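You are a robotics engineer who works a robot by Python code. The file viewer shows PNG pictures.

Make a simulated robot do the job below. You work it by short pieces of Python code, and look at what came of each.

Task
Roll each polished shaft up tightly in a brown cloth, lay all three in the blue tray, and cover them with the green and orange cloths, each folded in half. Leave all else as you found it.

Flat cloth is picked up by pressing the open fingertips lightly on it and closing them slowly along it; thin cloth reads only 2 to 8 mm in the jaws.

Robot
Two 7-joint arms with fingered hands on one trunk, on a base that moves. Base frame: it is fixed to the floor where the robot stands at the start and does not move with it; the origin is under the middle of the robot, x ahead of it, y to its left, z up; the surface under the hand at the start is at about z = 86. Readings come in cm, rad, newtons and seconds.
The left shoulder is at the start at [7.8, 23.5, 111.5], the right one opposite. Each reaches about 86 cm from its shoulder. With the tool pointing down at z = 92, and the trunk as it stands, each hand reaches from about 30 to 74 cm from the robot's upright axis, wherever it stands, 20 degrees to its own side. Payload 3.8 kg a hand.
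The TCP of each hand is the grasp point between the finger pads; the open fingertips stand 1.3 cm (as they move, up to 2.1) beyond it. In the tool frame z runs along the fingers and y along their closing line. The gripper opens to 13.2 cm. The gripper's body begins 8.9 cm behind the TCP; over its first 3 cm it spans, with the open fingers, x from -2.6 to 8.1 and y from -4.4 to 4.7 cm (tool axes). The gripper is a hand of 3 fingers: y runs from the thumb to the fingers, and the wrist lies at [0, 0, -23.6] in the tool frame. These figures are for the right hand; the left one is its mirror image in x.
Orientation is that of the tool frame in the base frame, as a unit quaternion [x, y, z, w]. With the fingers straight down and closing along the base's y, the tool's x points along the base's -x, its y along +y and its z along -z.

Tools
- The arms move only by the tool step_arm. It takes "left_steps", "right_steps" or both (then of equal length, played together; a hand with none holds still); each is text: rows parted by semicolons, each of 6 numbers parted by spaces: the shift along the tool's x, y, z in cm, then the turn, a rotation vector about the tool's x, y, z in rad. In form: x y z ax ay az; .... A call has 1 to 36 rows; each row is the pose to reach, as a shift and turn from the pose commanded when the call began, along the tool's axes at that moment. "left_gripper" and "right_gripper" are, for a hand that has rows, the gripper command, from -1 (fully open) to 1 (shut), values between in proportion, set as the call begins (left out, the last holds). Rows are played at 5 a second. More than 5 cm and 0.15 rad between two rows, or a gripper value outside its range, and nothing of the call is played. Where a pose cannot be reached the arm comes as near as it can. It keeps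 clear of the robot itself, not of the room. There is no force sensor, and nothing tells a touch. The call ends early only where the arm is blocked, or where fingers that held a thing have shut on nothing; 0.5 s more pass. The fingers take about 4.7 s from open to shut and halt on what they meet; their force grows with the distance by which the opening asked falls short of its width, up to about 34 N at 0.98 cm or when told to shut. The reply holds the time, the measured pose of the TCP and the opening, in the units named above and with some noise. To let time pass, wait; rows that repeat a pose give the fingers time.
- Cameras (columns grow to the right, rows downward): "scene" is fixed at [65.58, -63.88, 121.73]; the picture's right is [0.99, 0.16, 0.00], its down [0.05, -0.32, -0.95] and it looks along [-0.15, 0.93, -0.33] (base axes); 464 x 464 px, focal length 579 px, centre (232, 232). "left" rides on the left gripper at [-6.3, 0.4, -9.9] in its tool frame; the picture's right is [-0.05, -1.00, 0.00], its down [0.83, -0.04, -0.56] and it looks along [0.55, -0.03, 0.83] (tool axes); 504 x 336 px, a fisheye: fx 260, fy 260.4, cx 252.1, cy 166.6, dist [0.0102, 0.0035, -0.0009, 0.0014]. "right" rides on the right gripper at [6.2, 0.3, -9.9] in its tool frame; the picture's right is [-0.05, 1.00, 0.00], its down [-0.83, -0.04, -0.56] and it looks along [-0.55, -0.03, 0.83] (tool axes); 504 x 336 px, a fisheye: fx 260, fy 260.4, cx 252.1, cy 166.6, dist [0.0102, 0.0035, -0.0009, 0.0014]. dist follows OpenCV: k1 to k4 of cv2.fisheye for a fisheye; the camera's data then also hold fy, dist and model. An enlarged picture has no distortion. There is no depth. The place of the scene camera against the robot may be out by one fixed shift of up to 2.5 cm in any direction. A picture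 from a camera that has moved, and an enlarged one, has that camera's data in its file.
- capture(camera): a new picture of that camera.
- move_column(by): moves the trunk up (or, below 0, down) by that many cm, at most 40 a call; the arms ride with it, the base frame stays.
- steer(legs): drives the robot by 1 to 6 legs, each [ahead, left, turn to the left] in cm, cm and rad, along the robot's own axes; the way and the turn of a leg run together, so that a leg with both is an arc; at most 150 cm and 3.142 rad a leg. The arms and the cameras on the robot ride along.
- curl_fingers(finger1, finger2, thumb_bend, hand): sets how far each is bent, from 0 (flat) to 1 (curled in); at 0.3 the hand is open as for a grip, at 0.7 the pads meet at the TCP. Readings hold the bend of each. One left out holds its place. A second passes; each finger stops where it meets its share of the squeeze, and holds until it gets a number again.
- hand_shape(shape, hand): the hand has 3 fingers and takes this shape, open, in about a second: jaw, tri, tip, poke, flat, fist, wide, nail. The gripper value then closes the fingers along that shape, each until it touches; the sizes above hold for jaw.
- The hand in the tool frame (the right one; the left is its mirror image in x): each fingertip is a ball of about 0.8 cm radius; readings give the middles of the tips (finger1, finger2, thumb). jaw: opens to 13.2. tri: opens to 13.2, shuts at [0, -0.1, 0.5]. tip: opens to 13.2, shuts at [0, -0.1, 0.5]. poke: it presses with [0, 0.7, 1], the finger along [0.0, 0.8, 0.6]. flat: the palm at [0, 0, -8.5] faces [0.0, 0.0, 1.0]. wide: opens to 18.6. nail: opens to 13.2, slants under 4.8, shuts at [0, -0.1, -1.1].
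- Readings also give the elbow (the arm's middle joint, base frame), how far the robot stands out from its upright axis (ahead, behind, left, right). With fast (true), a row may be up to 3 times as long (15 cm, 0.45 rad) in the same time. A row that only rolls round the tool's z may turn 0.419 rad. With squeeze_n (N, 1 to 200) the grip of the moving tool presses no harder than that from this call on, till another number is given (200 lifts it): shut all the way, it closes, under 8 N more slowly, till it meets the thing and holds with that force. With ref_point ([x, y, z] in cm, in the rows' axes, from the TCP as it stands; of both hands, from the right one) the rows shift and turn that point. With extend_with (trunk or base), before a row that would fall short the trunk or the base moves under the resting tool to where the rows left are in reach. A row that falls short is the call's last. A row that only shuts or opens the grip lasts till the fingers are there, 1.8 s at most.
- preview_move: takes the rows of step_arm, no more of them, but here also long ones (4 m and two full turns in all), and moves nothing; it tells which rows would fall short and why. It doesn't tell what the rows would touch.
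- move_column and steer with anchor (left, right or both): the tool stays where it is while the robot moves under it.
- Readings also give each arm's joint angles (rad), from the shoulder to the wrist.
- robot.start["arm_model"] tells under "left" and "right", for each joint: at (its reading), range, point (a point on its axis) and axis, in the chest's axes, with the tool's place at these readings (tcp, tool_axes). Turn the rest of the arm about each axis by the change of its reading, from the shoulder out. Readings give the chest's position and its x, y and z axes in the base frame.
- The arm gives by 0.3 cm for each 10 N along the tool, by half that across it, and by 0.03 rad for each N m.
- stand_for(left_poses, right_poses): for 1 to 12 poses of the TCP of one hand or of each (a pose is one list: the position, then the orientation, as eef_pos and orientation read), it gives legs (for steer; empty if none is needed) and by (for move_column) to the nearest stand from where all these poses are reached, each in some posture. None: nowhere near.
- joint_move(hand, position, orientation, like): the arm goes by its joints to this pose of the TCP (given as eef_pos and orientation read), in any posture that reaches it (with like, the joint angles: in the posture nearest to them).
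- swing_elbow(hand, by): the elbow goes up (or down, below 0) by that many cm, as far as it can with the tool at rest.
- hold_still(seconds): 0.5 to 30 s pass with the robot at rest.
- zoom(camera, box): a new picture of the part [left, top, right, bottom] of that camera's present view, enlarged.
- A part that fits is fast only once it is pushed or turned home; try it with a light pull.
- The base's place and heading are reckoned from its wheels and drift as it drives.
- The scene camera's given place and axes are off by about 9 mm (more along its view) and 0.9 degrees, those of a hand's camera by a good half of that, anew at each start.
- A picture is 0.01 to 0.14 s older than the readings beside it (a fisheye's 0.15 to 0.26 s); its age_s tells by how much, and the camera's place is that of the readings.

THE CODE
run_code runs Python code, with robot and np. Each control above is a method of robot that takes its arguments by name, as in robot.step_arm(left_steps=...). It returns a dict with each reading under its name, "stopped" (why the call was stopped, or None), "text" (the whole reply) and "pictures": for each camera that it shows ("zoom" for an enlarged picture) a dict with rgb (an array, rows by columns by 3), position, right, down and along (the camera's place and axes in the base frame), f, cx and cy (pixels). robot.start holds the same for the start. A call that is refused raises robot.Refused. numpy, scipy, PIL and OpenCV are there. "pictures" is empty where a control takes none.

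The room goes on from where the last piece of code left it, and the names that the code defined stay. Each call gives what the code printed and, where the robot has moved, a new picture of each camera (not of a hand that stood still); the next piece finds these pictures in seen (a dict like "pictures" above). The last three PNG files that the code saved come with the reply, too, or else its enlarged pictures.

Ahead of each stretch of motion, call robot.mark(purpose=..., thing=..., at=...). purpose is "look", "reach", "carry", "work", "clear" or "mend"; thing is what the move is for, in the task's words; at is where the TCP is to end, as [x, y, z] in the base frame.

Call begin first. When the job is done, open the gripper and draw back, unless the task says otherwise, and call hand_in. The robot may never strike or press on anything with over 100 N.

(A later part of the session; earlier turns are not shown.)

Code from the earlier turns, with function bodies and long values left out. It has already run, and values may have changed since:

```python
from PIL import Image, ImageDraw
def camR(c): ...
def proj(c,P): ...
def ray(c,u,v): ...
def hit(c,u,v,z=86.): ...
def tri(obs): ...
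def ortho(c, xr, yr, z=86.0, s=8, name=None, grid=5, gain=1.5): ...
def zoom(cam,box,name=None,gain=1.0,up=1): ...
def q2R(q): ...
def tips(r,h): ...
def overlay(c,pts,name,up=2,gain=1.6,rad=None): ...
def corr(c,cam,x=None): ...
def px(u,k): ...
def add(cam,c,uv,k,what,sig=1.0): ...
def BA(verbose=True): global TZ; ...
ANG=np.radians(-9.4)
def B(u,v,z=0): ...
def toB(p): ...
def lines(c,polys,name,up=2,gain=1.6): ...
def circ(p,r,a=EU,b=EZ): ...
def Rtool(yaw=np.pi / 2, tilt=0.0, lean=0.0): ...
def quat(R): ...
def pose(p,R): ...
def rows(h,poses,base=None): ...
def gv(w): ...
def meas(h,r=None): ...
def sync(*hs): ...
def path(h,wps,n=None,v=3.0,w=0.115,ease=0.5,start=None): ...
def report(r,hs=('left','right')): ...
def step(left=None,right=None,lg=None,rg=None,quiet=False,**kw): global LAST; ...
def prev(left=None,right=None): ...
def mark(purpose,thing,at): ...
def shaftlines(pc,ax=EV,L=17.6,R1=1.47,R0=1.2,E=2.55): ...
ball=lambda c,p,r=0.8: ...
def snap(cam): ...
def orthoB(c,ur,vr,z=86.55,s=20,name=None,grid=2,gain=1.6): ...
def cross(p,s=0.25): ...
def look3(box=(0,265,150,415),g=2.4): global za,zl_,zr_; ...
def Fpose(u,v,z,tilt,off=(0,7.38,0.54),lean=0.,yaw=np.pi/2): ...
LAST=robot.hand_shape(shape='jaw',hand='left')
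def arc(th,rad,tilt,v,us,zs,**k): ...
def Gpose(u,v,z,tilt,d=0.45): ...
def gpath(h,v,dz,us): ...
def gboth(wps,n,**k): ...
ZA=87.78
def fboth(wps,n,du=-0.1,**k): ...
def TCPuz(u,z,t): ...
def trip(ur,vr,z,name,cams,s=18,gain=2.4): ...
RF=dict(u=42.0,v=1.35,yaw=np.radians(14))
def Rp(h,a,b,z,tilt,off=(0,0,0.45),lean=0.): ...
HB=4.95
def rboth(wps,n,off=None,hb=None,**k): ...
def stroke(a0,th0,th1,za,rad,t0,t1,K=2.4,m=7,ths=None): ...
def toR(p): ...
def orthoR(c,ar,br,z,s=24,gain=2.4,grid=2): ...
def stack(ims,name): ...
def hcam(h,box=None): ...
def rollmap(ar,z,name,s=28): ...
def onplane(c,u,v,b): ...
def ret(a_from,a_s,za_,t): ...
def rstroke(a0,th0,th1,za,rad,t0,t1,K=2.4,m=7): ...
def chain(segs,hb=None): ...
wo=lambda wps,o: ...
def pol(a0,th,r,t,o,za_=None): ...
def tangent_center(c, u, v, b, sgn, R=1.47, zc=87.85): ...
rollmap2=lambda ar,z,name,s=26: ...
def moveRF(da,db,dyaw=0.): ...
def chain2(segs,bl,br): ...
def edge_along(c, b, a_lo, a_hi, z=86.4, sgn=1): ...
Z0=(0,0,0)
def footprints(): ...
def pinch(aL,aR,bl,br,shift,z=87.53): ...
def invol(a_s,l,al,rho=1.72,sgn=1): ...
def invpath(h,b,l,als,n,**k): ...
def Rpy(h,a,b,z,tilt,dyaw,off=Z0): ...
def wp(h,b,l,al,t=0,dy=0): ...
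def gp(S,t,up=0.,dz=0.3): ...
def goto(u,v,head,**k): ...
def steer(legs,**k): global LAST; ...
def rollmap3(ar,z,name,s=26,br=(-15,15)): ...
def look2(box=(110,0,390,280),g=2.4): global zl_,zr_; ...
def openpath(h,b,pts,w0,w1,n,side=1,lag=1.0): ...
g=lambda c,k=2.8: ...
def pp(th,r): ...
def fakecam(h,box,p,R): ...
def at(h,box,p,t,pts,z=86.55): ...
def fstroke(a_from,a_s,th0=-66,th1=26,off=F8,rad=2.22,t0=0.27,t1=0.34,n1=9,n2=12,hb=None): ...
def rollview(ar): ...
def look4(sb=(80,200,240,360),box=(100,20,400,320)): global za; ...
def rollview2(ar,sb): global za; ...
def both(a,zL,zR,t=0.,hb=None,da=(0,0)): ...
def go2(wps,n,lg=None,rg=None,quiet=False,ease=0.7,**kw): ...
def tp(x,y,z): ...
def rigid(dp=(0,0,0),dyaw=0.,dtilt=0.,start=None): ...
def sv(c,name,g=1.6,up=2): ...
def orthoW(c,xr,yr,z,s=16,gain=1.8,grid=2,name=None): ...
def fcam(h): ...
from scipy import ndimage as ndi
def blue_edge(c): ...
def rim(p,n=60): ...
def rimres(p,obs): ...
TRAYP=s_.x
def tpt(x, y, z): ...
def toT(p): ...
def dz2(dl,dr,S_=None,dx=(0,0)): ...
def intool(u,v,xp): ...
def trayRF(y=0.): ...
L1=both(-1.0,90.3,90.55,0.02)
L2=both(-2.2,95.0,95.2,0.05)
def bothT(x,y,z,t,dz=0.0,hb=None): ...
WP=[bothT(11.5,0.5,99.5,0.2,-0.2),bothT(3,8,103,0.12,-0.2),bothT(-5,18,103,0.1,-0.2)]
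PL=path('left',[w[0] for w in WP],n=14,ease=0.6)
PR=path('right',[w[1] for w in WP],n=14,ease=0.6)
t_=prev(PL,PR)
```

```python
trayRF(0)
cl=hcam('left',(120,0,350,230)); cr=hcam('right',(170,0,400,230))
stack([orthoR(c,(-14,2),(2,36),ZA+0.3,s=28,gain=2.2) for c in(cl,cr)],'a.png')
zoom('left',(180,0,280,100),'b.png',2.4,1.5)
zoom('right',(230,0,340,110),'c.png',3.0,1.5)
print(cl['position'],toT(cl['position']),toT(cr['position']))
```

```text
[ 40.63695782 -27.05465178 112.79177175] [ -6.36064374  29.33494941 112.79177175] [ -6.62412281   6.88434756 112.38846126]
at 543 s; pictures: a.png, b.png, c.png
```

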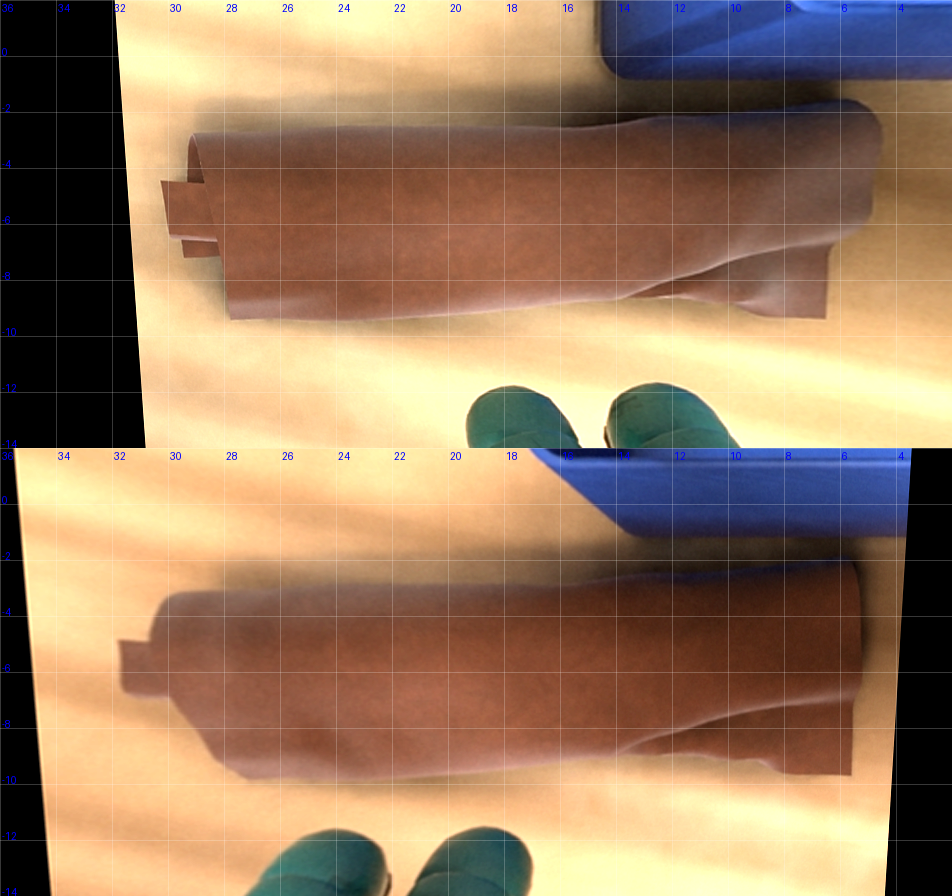

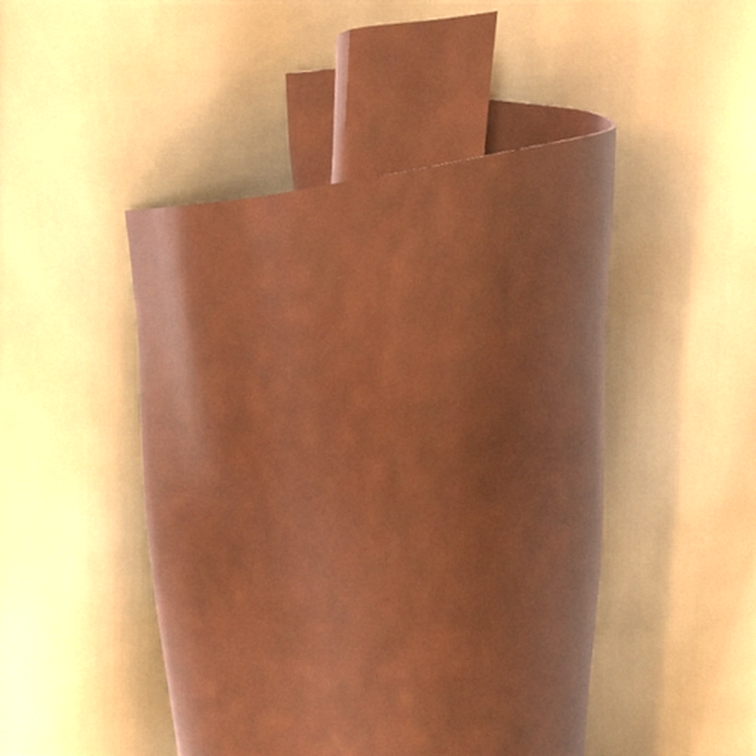

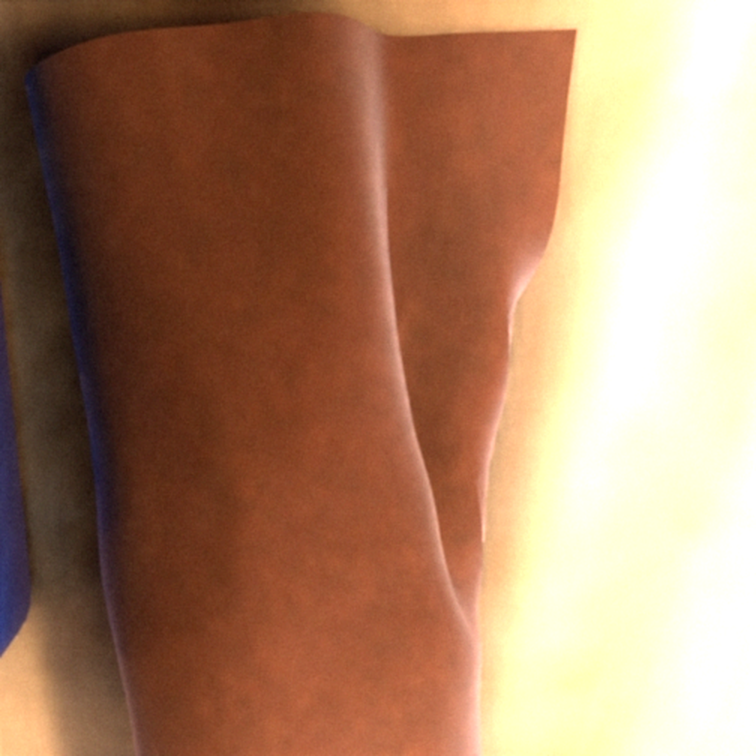

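```python
PLk=Rp('left',-6.0,40,90.0,0.0,Z0,lean=-0.55); PRk=Rp('right',-8.2,-3.0,91.0,0.0,Z0,lean=0.5)
PL=path('left',[Rp('left',-5.5,34,99,0.05,Z0,lean=-0.25),PLk],n=14); PR=path('right',[Rp('right',-8,2,100,0.05,Z0,lean=0.25),PRk],n=14)
t_=prev(PL,PR)
if 'every row is in reach' in t_:
    mark('look','second rolled shaft, its ends',PRk[0])
    step(PL,PR,lg=gv(7.0),rg=gv(6.0))
    FL,FR=fcam('left'),fcam('right')
    for h,c,y,nm in(('left',FL,29,'a.png'),('right',FR,5.5,'b.png')):
        u,v=proj(c,tpt(-5.5,y,88))[0]; print(u,v); zoom(h,(int(u-60),int(v-55),int(u+60),int(v+65)),nm,3.0,1.8)
```

```text
every row is in reach
t=546.6 left: B[42.35 -9.48 89.66] err[-0.19  0.07 -0.09] rot[-0.001 -0.002  0.006] w=6.96 tips=[[-1.18, 4.28, 0.52], [1.21, 4.27, 0.6], [-0.02, -4.37, 0.42]]
t=546.6 right: B[ 49.31 -51.99  91.09] err[-0.14  0.07  0.09] rot[-0.004 -0.003 -0.005] w=5.9 tips=[[1.18, 3.65, 0.51], [-1.18, 3.84, 0.54], [0.06, -3.87, 0.36]]
250.6009501811265 192.018536157353
220.2433420033878 184.15502280077226
at 547 s; pictures: scene, right, left, a.png, b.png
```

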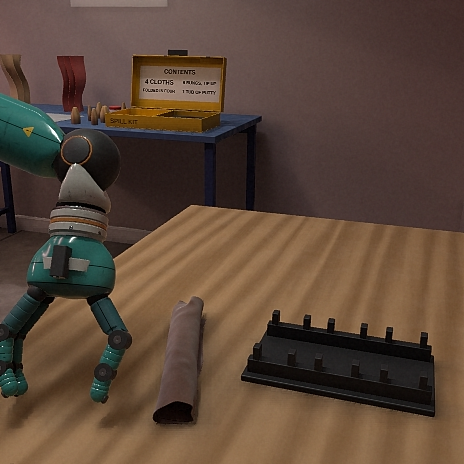

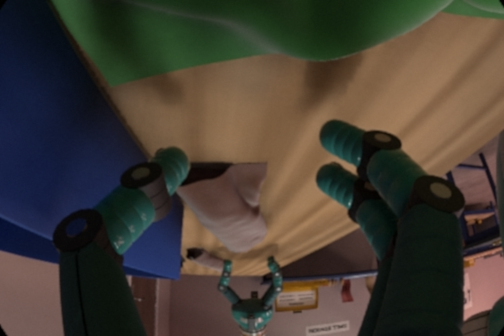

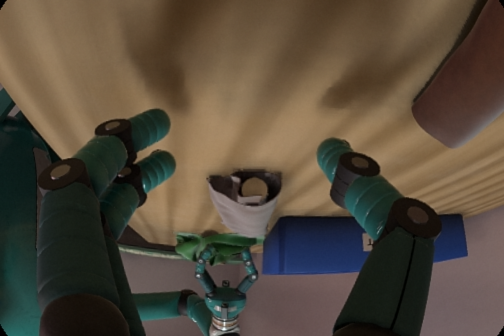

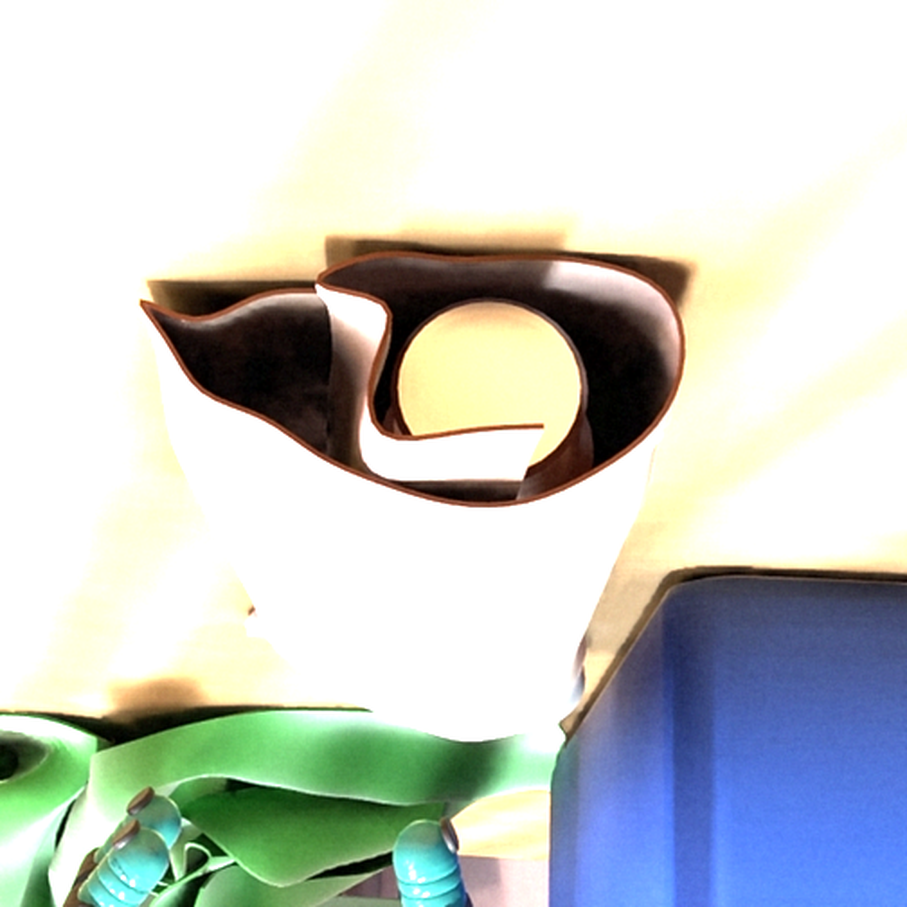

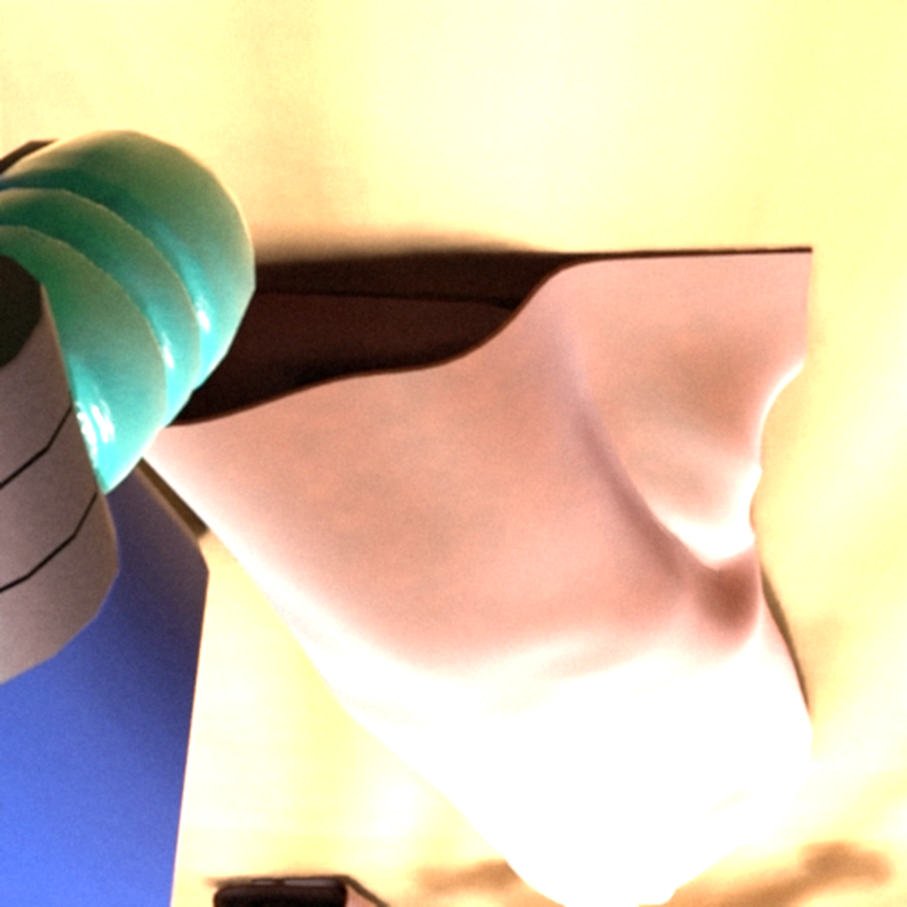

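```python
import linecache
ks=[k for k in linecache.cache if not k.startswith('/')]
print(len(ks),ks[:5],ks[-5:], step.__code__.co_filename, invol.__code__.co_filename, rstroke.__code__.co_filename, fstroke.__code__.co_filename)
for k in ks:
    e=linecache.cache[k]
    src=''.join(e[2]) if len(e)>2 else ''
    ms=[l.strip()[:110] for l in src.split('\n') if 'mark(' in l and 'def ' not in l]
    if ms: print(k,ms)
```

```text
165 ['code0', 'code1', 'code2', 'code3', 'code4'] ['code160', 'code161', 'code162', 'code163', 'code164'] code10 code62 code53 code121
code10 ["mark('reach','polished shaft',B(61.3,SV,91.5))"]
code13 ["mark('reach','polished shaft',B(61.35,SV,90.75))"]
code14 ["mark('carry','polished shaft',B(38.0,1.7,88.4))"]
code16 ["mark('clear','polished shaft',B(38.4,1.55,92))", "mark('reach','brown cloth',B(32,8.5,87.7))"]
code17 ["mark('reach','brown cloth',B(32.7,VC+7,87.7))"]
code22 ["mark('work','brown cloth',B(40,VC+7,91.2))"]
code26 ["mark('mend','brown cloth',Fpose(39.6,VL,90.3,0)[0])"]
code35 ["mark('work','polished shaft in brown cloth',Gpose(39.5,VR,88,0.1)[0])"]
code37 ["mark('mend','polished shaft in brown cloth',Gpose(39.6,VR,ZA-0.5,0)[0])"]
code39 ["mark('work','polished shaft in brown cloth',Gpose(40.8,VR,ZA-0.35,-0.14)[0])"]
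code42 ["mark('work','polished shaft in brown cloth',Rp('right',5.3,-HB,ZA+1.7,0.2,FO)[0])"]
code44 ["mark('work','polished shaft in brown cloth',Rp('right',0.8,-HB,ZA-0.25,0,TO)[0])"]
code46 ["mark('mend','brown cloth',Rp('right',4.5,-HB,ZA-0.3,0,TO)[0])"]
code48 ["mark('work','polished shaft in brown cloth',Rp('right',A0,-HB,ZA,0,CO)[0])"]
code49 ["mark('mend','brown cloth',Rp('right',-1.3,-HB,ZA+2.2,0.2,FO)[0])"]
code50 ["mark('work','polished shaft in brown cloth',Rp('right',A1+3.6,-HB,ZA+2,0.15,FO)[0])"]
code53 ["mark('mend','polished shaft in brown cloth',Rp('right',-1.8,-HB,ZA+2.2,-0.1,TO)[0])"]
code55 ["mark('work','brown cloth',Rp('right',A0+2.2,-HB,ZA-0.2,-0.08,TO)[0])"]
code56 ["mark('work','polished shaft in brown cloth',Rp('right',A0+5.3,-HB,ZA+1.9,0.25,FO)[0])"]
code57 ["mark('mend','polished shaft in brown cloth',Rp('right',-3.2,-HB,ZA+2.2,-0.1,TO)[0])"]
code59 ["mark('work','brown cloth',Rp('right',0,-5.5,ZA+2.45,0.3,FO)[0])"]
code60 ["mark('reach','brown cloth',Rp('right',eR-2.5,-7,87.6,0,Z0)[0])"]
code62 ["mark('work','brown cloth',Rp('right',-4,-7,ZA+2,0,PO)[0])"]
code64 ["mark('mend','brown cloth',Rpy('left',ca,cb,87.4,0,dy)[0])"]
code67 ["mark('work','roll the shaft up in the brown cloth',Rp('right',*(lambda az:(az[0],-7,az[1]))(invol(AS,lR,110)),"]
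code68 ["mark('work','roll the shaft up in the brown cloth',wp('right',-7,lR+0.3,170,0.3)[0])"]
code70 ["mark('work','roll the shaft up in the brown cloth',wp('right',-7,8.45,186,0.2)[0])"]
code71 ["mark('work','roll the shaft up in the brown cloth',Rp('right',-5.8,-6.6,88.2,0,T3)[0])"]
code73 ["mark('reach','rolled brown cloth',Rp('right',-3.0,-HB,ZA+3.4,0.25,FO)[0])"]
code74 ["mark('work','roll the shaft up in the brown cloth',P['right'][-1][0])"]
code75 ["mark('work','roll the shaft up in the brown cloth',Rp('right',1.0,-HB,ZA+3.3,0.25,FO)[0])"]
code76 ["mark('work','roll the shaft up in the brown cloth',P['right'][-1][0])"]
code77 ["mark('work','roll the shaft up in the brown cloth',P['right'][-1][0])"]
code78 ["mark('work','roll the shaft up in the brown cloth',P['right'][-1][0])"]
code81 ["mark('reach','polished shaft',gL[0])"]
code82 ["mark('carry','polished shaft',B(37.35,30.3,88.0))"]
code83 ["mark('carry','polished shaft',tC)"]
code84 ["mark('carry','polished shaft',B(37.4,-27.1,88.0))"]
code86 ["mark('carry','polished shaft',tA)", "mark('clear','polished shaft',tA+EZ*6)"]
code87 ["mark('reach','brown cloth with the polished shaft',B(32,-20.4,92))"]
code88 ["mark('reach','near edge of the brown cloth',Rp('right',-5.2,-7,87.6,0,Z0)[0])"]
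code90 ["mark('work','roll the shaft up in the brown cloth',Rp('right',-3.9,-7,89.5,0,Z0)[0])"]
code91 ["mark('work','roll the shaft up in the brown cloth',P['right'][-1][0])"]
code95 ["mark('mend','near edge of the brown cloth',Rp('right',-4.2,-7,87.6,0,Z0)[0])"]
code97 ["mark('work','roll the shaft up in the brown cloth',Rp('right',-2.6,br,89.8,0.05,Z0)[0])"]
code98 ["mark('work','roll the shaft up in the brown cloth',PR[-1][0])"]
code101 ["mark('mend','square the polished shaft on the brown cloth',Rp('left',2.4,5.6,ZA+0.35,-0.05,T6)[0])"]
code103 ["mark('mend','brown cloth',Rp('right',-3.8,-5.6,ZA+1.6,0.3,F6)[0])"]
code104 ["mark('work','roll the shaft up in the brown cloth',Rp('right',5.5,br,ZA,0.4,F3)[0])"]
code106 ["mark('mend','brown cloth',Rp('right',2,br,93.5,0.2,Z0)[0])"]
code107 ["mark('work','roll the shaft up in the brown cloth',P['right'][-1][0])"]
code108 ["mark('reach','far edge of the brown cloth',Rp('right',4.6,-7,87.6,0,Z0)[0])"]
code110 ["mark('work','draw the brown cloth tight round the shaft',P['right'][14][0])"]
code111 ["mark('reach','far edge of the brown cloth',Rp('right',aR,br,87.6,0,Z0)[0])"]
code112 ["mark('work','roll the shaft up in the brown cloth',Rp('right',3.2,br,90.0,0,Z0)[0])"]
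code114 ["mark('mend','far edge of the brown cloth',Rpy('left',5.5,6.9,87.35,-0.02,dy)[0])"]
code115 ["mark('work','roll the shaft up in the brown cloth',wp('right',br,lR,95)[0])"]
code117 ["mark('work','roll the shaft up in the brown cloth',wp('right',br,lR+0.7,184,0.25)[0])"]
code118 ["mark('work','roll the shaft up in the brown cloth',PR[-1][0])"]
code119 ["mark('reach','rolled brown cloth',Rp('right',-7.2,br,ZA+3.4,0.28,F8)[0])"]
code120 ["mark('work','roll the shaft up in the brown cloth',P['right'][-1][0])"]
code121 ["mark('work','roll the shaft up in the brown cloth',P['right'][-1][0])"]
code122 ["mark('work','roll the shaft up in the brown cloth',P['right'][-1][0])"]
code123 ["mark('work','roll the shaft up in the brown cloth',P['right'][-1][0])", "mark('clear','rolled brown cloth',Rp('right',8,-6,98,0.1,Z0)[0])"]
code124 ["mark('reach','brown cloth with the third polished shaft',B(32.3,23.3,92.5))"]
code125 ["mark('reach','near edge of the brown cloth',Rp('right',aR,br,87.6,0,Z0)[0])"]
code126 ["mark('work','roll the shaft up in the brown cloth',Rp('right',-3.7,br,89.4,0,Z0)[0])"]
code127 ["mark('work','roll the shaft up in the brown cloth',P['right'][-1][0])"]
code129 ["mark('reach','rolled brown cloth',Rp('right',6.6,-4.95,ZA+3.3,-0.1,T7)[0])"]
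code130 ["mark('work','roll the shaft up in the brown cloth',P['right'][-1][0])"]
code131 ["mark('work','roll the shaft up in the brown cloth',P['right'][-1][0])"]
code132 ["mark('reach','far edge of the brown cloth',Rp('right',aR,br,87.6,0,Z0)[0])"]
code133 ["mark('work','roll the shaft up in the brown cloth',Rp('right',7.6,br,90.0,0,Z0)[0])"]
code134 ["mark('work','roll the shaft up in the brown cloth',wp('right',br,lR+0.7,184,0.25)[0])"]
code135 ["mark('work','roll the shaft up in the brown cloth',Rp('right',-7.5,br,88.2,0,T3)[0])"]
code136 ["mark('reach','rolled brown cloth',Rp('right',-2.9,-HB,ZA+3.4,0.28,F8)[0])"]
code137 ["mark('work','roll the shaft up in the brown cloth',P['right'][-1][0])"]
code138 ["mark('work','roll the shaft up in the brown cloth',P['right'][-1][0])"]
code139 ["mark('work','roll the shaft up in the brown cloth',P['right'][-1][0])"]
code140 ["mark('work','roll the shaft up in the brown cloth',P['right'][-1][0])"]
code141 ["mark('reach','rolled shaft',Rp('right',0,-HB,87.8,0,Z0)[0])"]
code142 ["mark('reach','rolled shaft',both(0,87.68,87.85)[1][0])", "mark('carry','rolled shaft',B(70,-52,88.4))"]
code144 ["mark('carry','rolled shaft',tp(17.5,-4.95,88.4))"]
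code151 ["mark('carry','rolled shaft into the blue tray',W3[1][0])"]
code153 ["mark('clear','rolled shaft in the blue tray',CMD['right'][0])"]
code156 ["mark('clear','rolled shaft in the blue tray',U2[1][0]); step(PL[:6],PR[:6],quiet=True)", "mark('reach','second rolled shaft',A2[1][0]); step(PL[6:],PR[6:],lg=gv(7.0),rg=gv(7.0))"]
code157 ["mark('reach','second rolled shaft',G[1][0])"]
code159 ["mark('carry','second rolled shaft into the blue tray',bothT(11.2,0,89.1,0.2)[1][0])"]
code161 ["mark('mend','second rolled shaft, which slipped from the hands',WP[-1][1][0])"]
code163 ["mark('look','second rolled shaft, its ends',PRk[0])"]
at 547 s; pictures: none, as the robot has not moved
```

```python
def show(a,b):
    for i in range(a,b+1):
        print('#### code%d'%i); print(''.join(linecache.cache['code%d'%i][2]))
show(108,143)
```

```text
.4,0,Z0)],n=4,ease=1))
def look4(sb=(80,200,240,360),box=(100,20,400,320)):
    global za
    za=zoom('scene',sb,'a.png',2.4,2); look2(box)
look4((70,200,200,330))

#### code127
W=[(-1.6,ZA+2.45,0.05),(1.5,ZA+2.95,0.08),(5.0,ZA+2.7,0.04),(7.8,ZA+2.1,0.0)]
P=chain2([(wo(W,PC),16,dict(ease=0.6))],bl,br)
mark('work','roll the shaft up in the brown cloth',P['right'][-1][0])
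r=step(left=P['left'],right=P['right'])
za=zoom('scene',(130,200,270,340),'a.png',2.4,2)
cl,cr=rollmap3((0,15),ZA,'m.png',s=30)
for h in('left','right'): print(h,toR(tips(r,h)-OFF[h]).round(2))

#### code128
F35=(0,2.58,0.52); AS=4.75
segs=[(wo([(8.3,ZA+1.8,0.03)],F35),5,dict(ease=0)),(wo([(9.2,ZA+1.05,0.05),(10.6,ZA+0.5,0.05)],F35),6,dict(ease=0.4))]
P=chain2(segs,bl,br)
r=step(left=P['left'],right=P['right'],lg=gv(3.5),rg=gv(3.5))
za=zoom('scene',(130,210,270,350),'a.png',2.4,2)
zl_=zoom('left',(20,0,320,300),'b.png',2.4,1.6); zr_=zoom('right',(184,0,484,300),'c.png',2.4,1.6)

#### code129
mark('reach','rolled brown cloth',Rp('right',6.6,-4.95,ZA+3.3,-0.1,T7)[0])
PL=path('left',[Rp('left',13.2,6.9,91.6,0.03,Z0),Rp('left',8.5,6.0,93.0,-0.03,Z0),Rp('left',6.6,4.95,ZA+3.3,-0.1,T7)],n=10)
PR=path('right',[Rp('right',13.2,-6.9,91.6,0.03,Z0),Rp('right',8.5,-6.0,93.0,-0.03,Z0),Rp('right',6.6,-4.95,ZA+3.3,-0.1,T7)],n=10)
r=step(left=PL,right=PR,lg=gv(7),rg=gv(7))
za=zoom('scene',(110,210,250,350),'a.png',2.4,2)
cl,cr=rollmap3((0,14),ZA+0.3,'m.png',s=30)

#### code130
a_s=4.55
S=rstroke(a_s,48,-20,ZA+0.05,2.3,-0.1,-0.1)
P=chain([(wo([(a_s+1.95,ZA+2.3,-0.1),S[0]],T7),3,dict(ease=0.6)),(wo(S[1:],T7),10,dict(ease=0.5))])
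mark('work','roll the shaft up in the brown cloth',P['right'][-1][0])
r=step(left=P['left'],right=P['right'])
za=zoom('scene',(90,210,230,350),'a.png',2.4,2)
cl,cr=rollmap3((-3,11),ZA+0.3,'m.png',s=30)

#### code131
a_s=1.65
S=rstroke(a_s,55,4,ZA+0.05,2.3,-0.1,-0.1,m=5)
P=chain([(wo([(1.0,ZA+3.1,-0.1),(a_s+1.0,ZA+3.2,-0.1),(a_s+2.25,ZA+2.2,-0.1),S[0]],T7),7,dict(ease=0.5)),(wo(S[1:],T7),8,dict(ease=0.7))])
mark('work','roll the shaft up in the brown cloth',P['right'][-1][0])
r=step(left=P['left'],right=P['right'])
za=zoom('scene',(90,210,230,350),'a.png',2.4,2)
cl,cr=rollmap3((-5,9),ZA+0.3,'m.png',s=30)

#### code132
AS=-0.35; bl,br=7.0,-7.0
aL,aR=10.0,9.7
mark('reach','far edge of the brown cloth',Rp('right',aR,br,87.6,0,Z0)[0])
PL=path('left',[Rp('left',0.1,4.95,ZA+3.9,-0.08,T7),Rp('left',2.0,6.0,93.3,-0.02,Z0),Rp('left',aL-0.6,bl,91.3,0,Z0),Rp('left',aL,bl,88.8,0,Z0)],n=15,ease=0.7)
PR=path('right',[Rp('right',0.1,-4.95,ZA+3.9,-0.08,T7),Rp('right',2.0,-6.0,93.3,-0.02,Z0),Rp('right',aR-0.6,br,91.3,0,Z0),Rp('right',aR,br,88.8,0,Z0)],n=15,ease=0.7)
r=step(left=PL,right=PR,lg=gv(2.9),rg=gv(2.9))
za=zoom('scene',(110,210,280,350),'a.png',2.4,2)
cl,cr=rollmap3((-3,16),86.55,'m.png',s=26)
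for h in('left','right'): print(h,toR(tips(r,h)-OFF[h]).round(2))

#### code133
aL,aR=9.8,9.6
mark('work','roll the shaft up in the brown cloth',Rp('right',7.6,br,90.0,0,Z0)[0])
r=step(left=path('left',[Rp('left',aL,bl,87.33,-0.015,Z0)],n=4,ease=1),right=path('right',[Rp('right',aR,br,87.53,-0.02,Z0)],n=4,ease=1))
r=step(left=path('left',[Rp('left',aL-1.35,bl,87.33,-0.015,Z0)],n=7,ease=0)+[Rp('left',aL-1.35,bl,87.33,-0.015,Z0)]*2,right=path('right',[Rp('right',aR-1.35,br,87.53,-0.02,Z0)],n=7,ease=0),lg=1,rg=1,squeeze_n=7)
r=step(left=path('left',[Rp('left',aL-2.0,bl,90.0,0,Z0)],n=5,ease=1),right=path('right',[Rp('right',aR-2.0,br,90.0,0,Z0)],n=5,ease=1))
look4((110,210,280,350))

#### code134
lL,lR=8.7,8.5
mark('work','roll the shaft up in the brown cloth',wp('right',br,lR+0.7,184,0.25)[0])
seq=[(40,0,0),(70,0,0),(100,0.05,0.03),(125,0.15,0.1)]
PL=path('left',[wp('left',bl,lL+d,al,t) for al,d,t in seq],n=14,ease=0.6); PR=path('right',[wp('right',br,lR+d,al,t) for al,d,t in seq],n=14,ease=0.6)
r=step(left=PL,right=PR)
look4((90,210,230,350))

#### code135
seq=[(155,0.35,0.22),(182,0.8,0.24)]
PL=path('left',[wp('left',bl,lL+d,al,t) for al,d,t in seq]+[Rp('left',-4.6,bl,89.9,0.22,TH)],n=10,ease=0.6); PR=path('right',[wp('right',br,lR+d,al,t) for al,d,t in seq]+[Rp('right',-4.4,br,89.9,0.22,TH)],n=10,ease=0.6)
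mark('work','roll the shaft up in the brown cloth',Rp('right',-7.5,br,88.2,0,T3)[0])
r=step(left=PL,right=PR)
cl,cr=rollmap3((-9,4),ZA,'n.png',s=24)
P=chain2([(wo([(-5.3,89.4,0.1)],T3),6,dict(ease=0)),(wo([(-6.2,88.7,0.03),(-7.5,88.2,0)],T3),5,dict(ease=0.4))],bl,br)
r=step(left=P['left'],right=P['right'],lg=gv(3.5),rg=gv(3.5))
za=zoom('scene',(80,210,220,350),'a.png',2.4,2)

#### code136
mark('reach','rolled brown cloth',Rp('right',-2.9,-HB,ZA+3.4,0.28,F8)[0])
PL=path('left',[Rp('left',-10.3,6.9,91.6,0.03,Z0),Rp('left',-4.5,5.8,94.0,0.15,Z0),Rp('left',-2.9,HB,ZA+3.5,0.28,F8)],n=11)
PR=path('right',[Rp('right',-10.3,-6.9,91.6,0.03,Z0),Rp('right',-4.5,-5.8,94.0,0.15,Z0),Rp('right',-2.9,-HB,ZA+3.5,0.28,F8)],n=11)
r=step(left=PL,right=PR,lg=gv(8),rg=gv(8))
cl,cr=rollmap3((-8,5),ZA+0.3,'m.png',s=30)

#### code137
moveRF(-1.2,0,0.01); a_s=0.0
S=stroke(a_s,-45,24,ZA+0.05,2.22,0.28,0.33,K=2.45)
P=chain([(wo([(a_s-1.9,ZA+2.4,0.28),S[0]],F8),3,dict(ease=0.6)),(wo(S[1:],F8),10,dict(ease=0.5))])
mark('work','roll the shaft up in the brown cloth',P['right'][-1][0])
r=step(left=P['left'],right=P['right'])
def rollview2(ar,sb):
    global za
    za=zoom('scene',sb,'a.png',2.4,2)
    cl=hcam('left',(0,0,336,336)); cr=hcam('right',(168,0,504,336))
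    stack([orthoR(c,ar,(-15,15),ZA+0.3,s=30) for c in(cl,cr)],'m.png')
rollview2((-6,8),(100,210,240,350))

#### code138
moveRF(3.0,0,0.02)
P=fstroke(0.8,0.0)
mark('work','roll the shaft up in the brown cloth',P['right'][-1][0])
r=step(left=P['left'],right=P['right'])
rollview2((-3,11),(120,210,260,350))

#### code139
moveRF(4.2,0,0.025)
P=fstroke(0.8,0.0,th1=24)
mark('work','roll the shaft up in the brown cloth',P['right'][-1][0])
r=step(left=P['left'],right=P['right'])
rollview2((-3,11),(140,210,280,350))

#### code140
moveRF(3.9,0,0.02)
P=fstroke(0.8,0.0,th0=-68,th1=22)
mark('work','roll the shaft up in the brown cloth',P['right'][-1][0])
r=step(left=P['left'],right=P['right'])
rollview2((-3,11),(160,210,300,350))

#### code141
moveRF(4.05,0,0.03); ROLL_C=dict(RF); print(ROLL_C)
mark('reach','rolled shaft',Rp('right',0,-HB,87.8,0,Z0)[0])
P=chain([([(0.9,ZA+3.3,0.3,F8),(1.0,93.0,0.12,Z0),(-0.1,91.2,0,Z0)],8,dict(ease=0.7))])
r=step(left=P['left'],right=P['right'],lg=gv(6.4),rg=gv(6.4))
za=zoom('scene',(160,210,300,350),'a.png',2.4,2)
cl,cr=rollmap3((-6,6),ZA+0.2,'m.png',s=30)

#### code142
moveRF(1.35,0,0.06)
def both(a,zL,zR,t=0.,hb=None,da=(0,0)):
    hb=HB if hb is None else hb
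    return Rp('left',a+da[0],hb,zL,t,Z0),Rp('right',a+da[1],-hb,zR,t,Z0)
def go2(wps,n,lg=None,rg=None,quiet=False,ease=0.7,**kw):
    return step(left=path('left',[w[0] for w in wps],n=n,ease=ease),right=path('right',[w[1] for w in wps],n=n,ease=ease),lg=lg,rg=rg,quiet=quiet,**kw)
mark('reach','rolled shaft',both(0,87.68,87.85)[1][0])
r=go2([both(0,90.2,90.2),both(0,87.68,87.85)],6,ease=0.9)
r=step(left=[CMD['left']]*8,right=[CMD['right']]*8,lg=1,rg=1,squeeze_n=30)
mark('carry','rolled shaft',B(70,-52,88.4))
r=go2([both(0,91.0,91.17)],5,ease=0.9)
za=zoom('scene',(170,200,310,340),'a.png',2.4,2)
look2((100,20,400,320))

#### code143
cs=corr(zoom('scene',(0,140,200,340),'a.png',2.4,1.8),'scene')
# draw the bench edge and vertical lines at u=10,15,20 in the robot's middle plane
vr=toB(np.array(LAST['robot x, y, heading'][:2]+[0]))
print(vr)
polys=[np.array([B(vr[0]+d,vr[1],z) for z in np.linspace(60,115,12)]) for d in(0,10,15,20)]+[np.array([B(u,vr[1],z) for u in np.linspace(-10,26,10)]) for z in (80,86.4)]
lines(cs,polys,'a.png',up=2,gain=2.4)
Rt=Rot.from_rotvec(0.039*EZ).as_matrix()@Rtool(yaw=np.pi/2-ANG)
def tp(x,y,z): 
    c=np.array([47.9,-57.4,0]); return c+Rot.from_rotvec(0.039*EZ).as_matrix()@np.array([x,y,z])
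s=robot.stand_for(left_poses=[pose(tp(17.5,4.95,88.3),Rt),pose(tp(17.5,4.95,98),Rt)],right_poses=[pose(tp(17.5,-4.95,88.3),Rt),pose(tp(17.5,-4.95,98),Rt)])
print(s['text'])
at 547 s; pictures: none, as the robot has not moved
```

```python
trayRF(0)
c=hcam('left',(210,150,290,230))
im=np.clip(c['rgb'].astype(float)*1.3,0,255).astype(np.uint8); Image.fromarray(im).resize((1008,1008),Image.LANCZOS).save('a.png')
rgb=c['rgb'].astype(float); m=(rgb[...,1]>0.68*rgb[...,0])&(rgb[...,2]<0.62*rgb[...,0])&(rgb[...,0]>50)
lab,n=ndi.label(m); u0,v0=280,225; k=lab[v0,u0]; vv,uu=np.nonzero(lab==k); print(k,uu.min(),uu.max(),vv.min(),vv.max(),c['f'])
uc=(uu.min()+uu.max())/2; rad=(uu.max()-uu.min())/2; vc=vv.min()+rad*0.96
for z in(87.7,87.85,88.0):
    p=hit(c,uc,vc,z); print(z,toT(p).round(2),round(rad/c['f']*np.dot(p-c['position'],c['along']),3))
print(toT(B(55.5,-7.5)),toT(B(52.3,-7.5)),toT(B(26,-24)),toT(B(26,-40)))
```

```text
226 204 360 176 315 1593.6
87.7 [-5.11 28.56 87.7 ] 1.144
87.85 [-5.13 29.   87.85] 1.122
88.0 [-5.16 29.45 88.  ] 1.099
[ 7.00544512 39.32182652  0.        ] [ 3.87577824 39.98904854  0.        ] [-25.28653497  29.3354347    0.        ] [-28.62264509  13.68710031   0.        ]
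at 547 s; pictures: a.png
```

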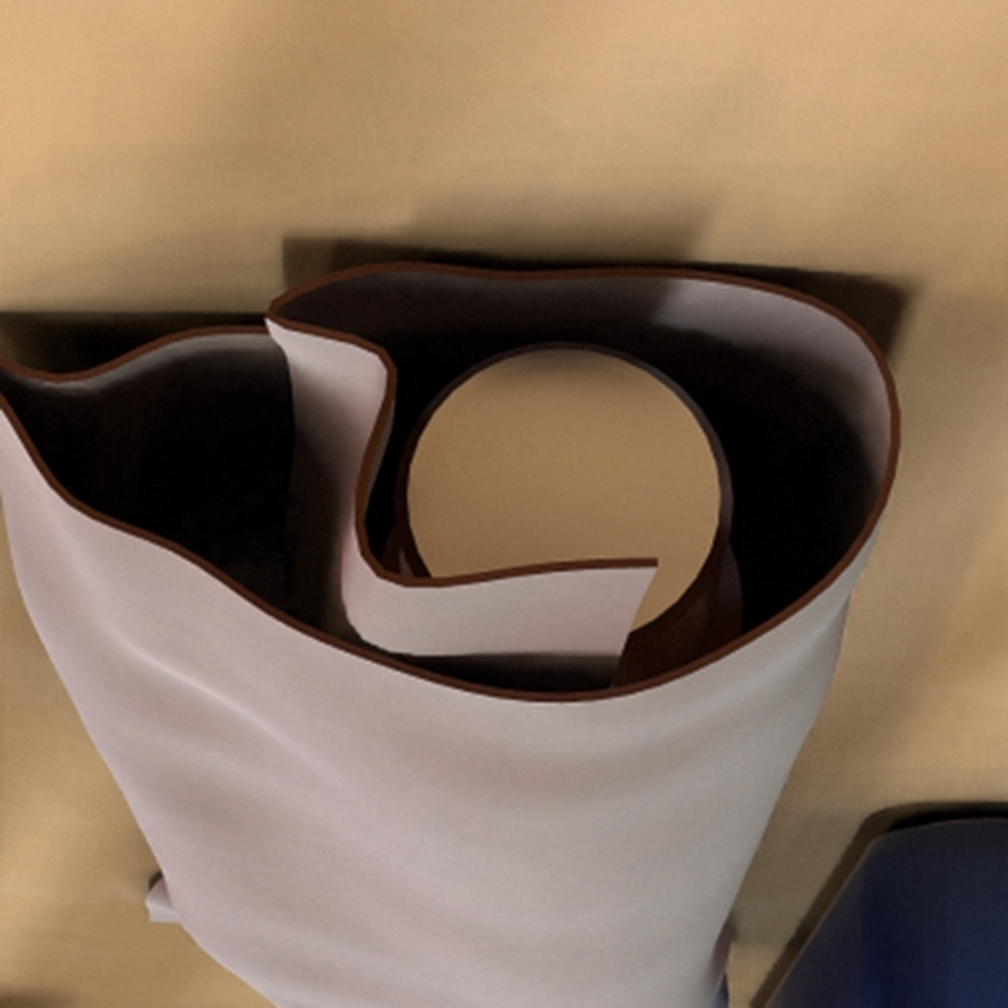

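```python
trayRF(0); moveRF(-4.9,20.65,0.03)
S1_=both(0,92.0,92.2)
PL=path('left',[Rp('left',-0.6,15,95.5,0.0,Z0,lean=-0.3),Rp('left',-0.1,6.5,96.0,0.0,Z0,lean=-0.04),S1_[0]],n=16)
PR=path('right',[Rp('right',-3.6,-19,97.5,0.04,Z0,lean=0.3),Rp('right',-2.0,-9.5,98.8,0.06,Z0,lean=0.08),Rp('right',-0.3,-5.0,96.8,0.03,Z0),S1_[1]],n=16)
t_=prev(PL,PR)
for p,q in list(zip(PL,PR))[::2]: print(toT(p[0]).round(1),toT(q[0]).round(1))
if 'every row is in reach' in t_:
    mark('mend','second rolled shaft, gone loose',both(0,87.65,87.85)[1][0])
    step(PL,PR,lg=gv(9),rg=gv(9))
    FL,FR=fcam('left'),fcam('right'); sv(FR,'b.png',2.0)
    stack([orthoR(c,(-8,8),(-17,13),ZA+0.2,s=30,gain=2.0) for c in(FL,FR)],'a.png')
    print(toT(tips(LAST,'right')).round(2))
```

```text
every row is in reach
[-6.1 39.7 90.6] [-8.2 -2.6 92.1]
[-6.1 38.6 92.7] [-8.1 -1.1 95. ]
[-6.1 36.8 94.7] [-7.9  1.2 97.4]
[-6.  34.4 95.4] [-7.6  4.8 98.2]
[-5.7 30.9 95.6] [-6.9  9.3 98.7]
[-5.4 27.9 95.7] [-5.9 13.7 98.3]
[-5.2 26.5 95. ] [-5.  15.7 96.3]
[-5.2 25.8 92.7] [-4.8 15.7 93.5]
t=550.3 left: B[ 46.34 -23.4   91.76] err[-0.13  0.03  0.01] rot[-0.001  0.001  0.002] w=8.78 tips=[[-1.22, 5.31, 0.48], [1.27, 5.23, 0.52], [-0.04, -5.36, 0.45]]
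t=550.3 right: B[ 48.8  -32.97  92.24] err[-0.13  0.08  0.04] rot[-0.003 -0.     0.002] w=8.82 tips=[[1.26, 5.27, 0.58], [-1.13, 5.31, 0.47], [-0.05, -5.34, 0.43]]
[[-10.09  14.38  91.66]
 [-10.2   16.77  91.77]
 [  0.48  16.02  91.81]]
at 550 s; pictures: scene, right, left, b.png, a.png
```

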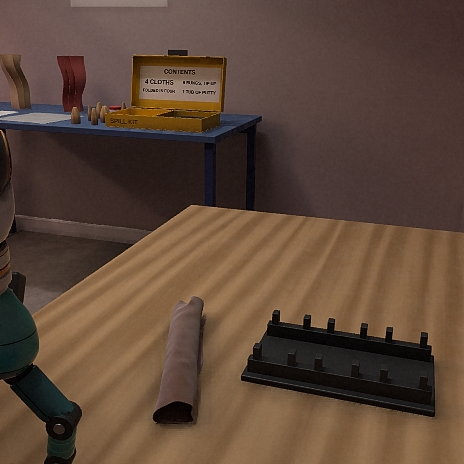

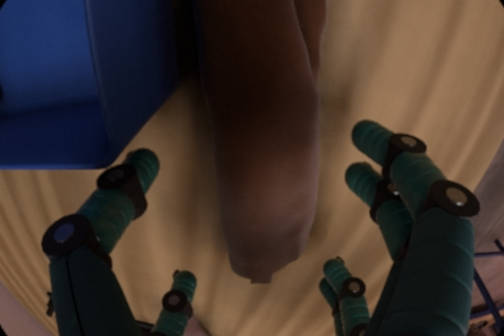

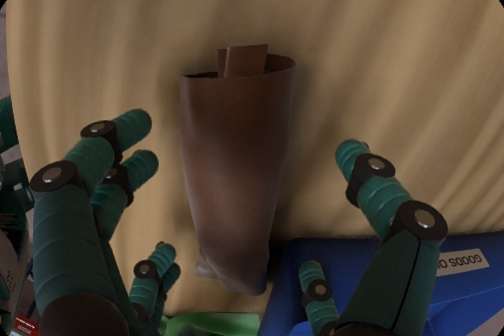

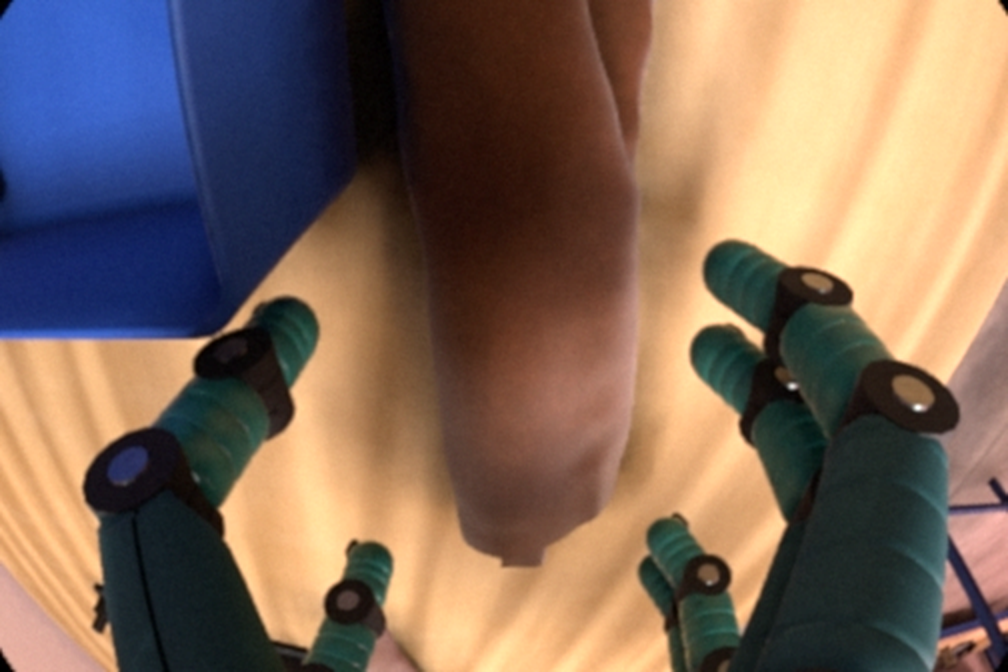

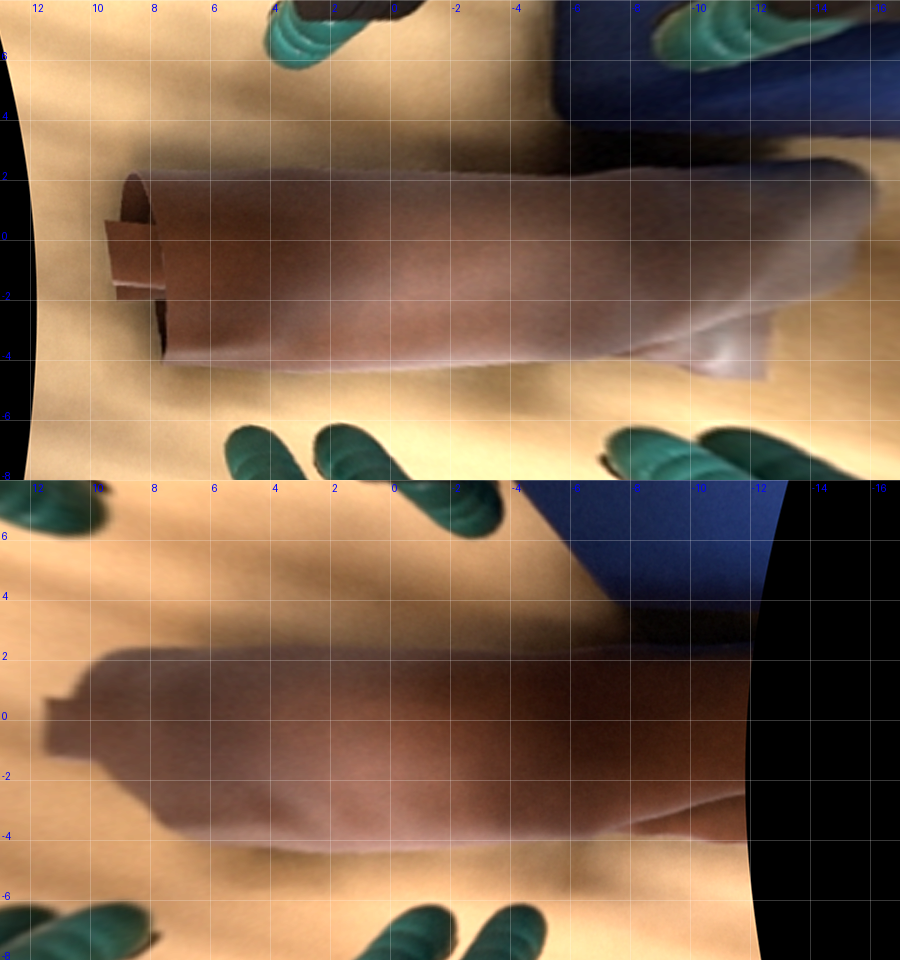

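```python
G=both(-0.25,87.62,87.86)
go2([both(-0.3,90,90.2),G],n=6,ease=0.9,quiet=True)
r=go2([both(0,87.62,87.86)],n=16,lg=gv(1.0),rg=gv(1.0),squeeze_n=30,ease=0.2)
FL,FR=fcam('left'),fcam('right'); sv(FL,'a.png',1.8); sv(FR,'b.png',2.2)
```

```text
t=557.2 left: B[ 46.3  -23.39  87.37] err[-0.17  0.04  0.  ] rot[-0.003 -0.     0.002] w=0.72 tips=[[-1.15, 0.71, 0.49], [1.23, 1.02, 0.53], [-0.04, -1.4, 0.37]]
t=557.2 right: B[ 48.82 -32.96  87.86] err[-0.11  0.09  0.  ] rot[-0.004  0.001  0.002] w=0.68 tips=[[1.15, 1.0, 0.61], [-1.23, 0.95, 0.59], [0.06, -1.7, 0.44]]
at 557 s; pictures: scene, right, left, a.png, b.png
```

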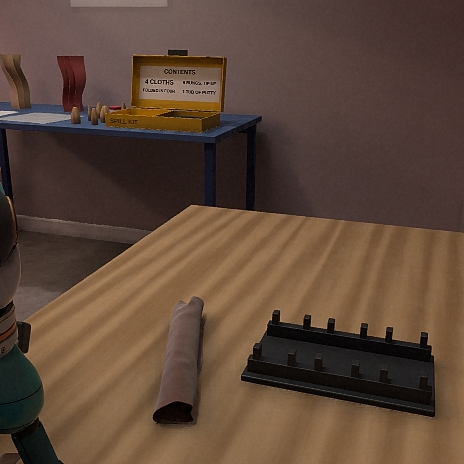

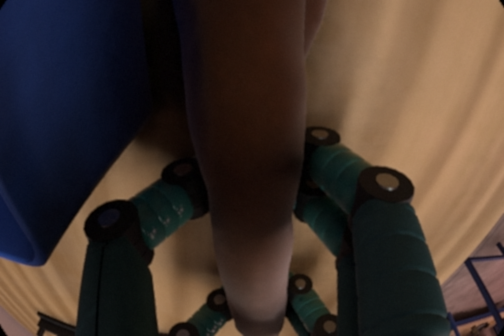

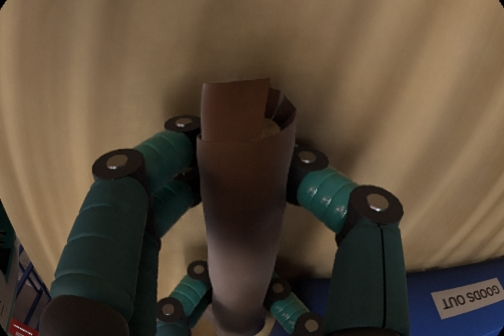

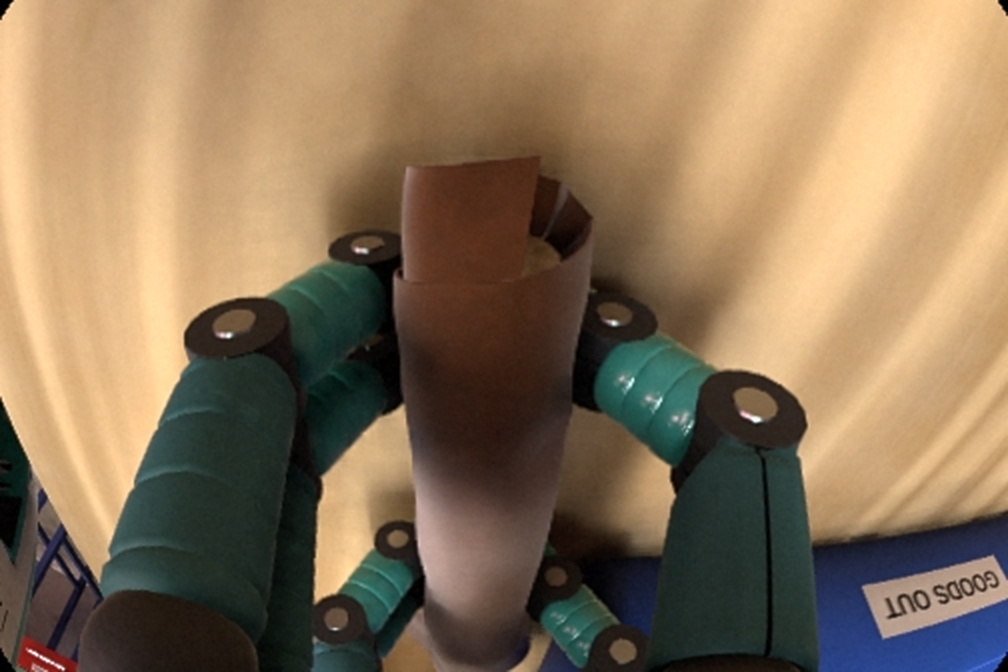

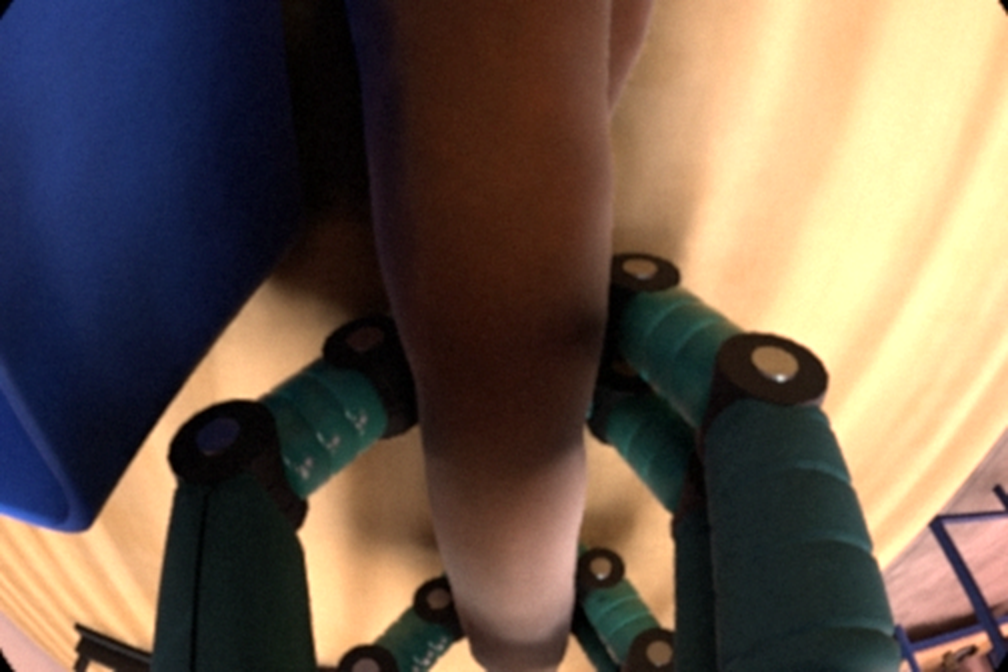

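```python
mark('mend','second rolled shaft, to free bench room for rewinding',tpt(-14,25.9,88.0))
W1=both(-1.0,90.3,90.55); W2=rigid((0,0,0),-0.03,0,start=dict(zip(('left','right'),both(-10.6,91.6,91.85))))
r=go2([W1,W2],n=10,ease=0.9)
if min(r['left_grip_width'],r['right_grip_width'])<1.3:
    FL,FR=fcam('left'),fcam('right'); sv(FL,'a.png',1.8); sv(FR,'b.png',2.2)
```

```text
t=560.2 left: B[ 36.17 -25.84  91.32] err[-0.16  0.08 -0.03] rot[-0.004  0.001  0.002] w=0.64 tips=[[-1.23, 0.85, 0.48], [1.25, 0.96, 0.66], [0.02, -1.63, 0.51]]
t=560.2 right: B[ 38.39 -35.51  91.89] err[-0.09  0.1   0.04] rot[-0.004  0.001  0.005] w=0.7 tips=[[1.13, 1.1, 0.59], [-1.2, 1.02, 0.66], [0.04, -1.82, 0.5]]
at 560 s; pictures: scene, right, left, a.png, b.png
```

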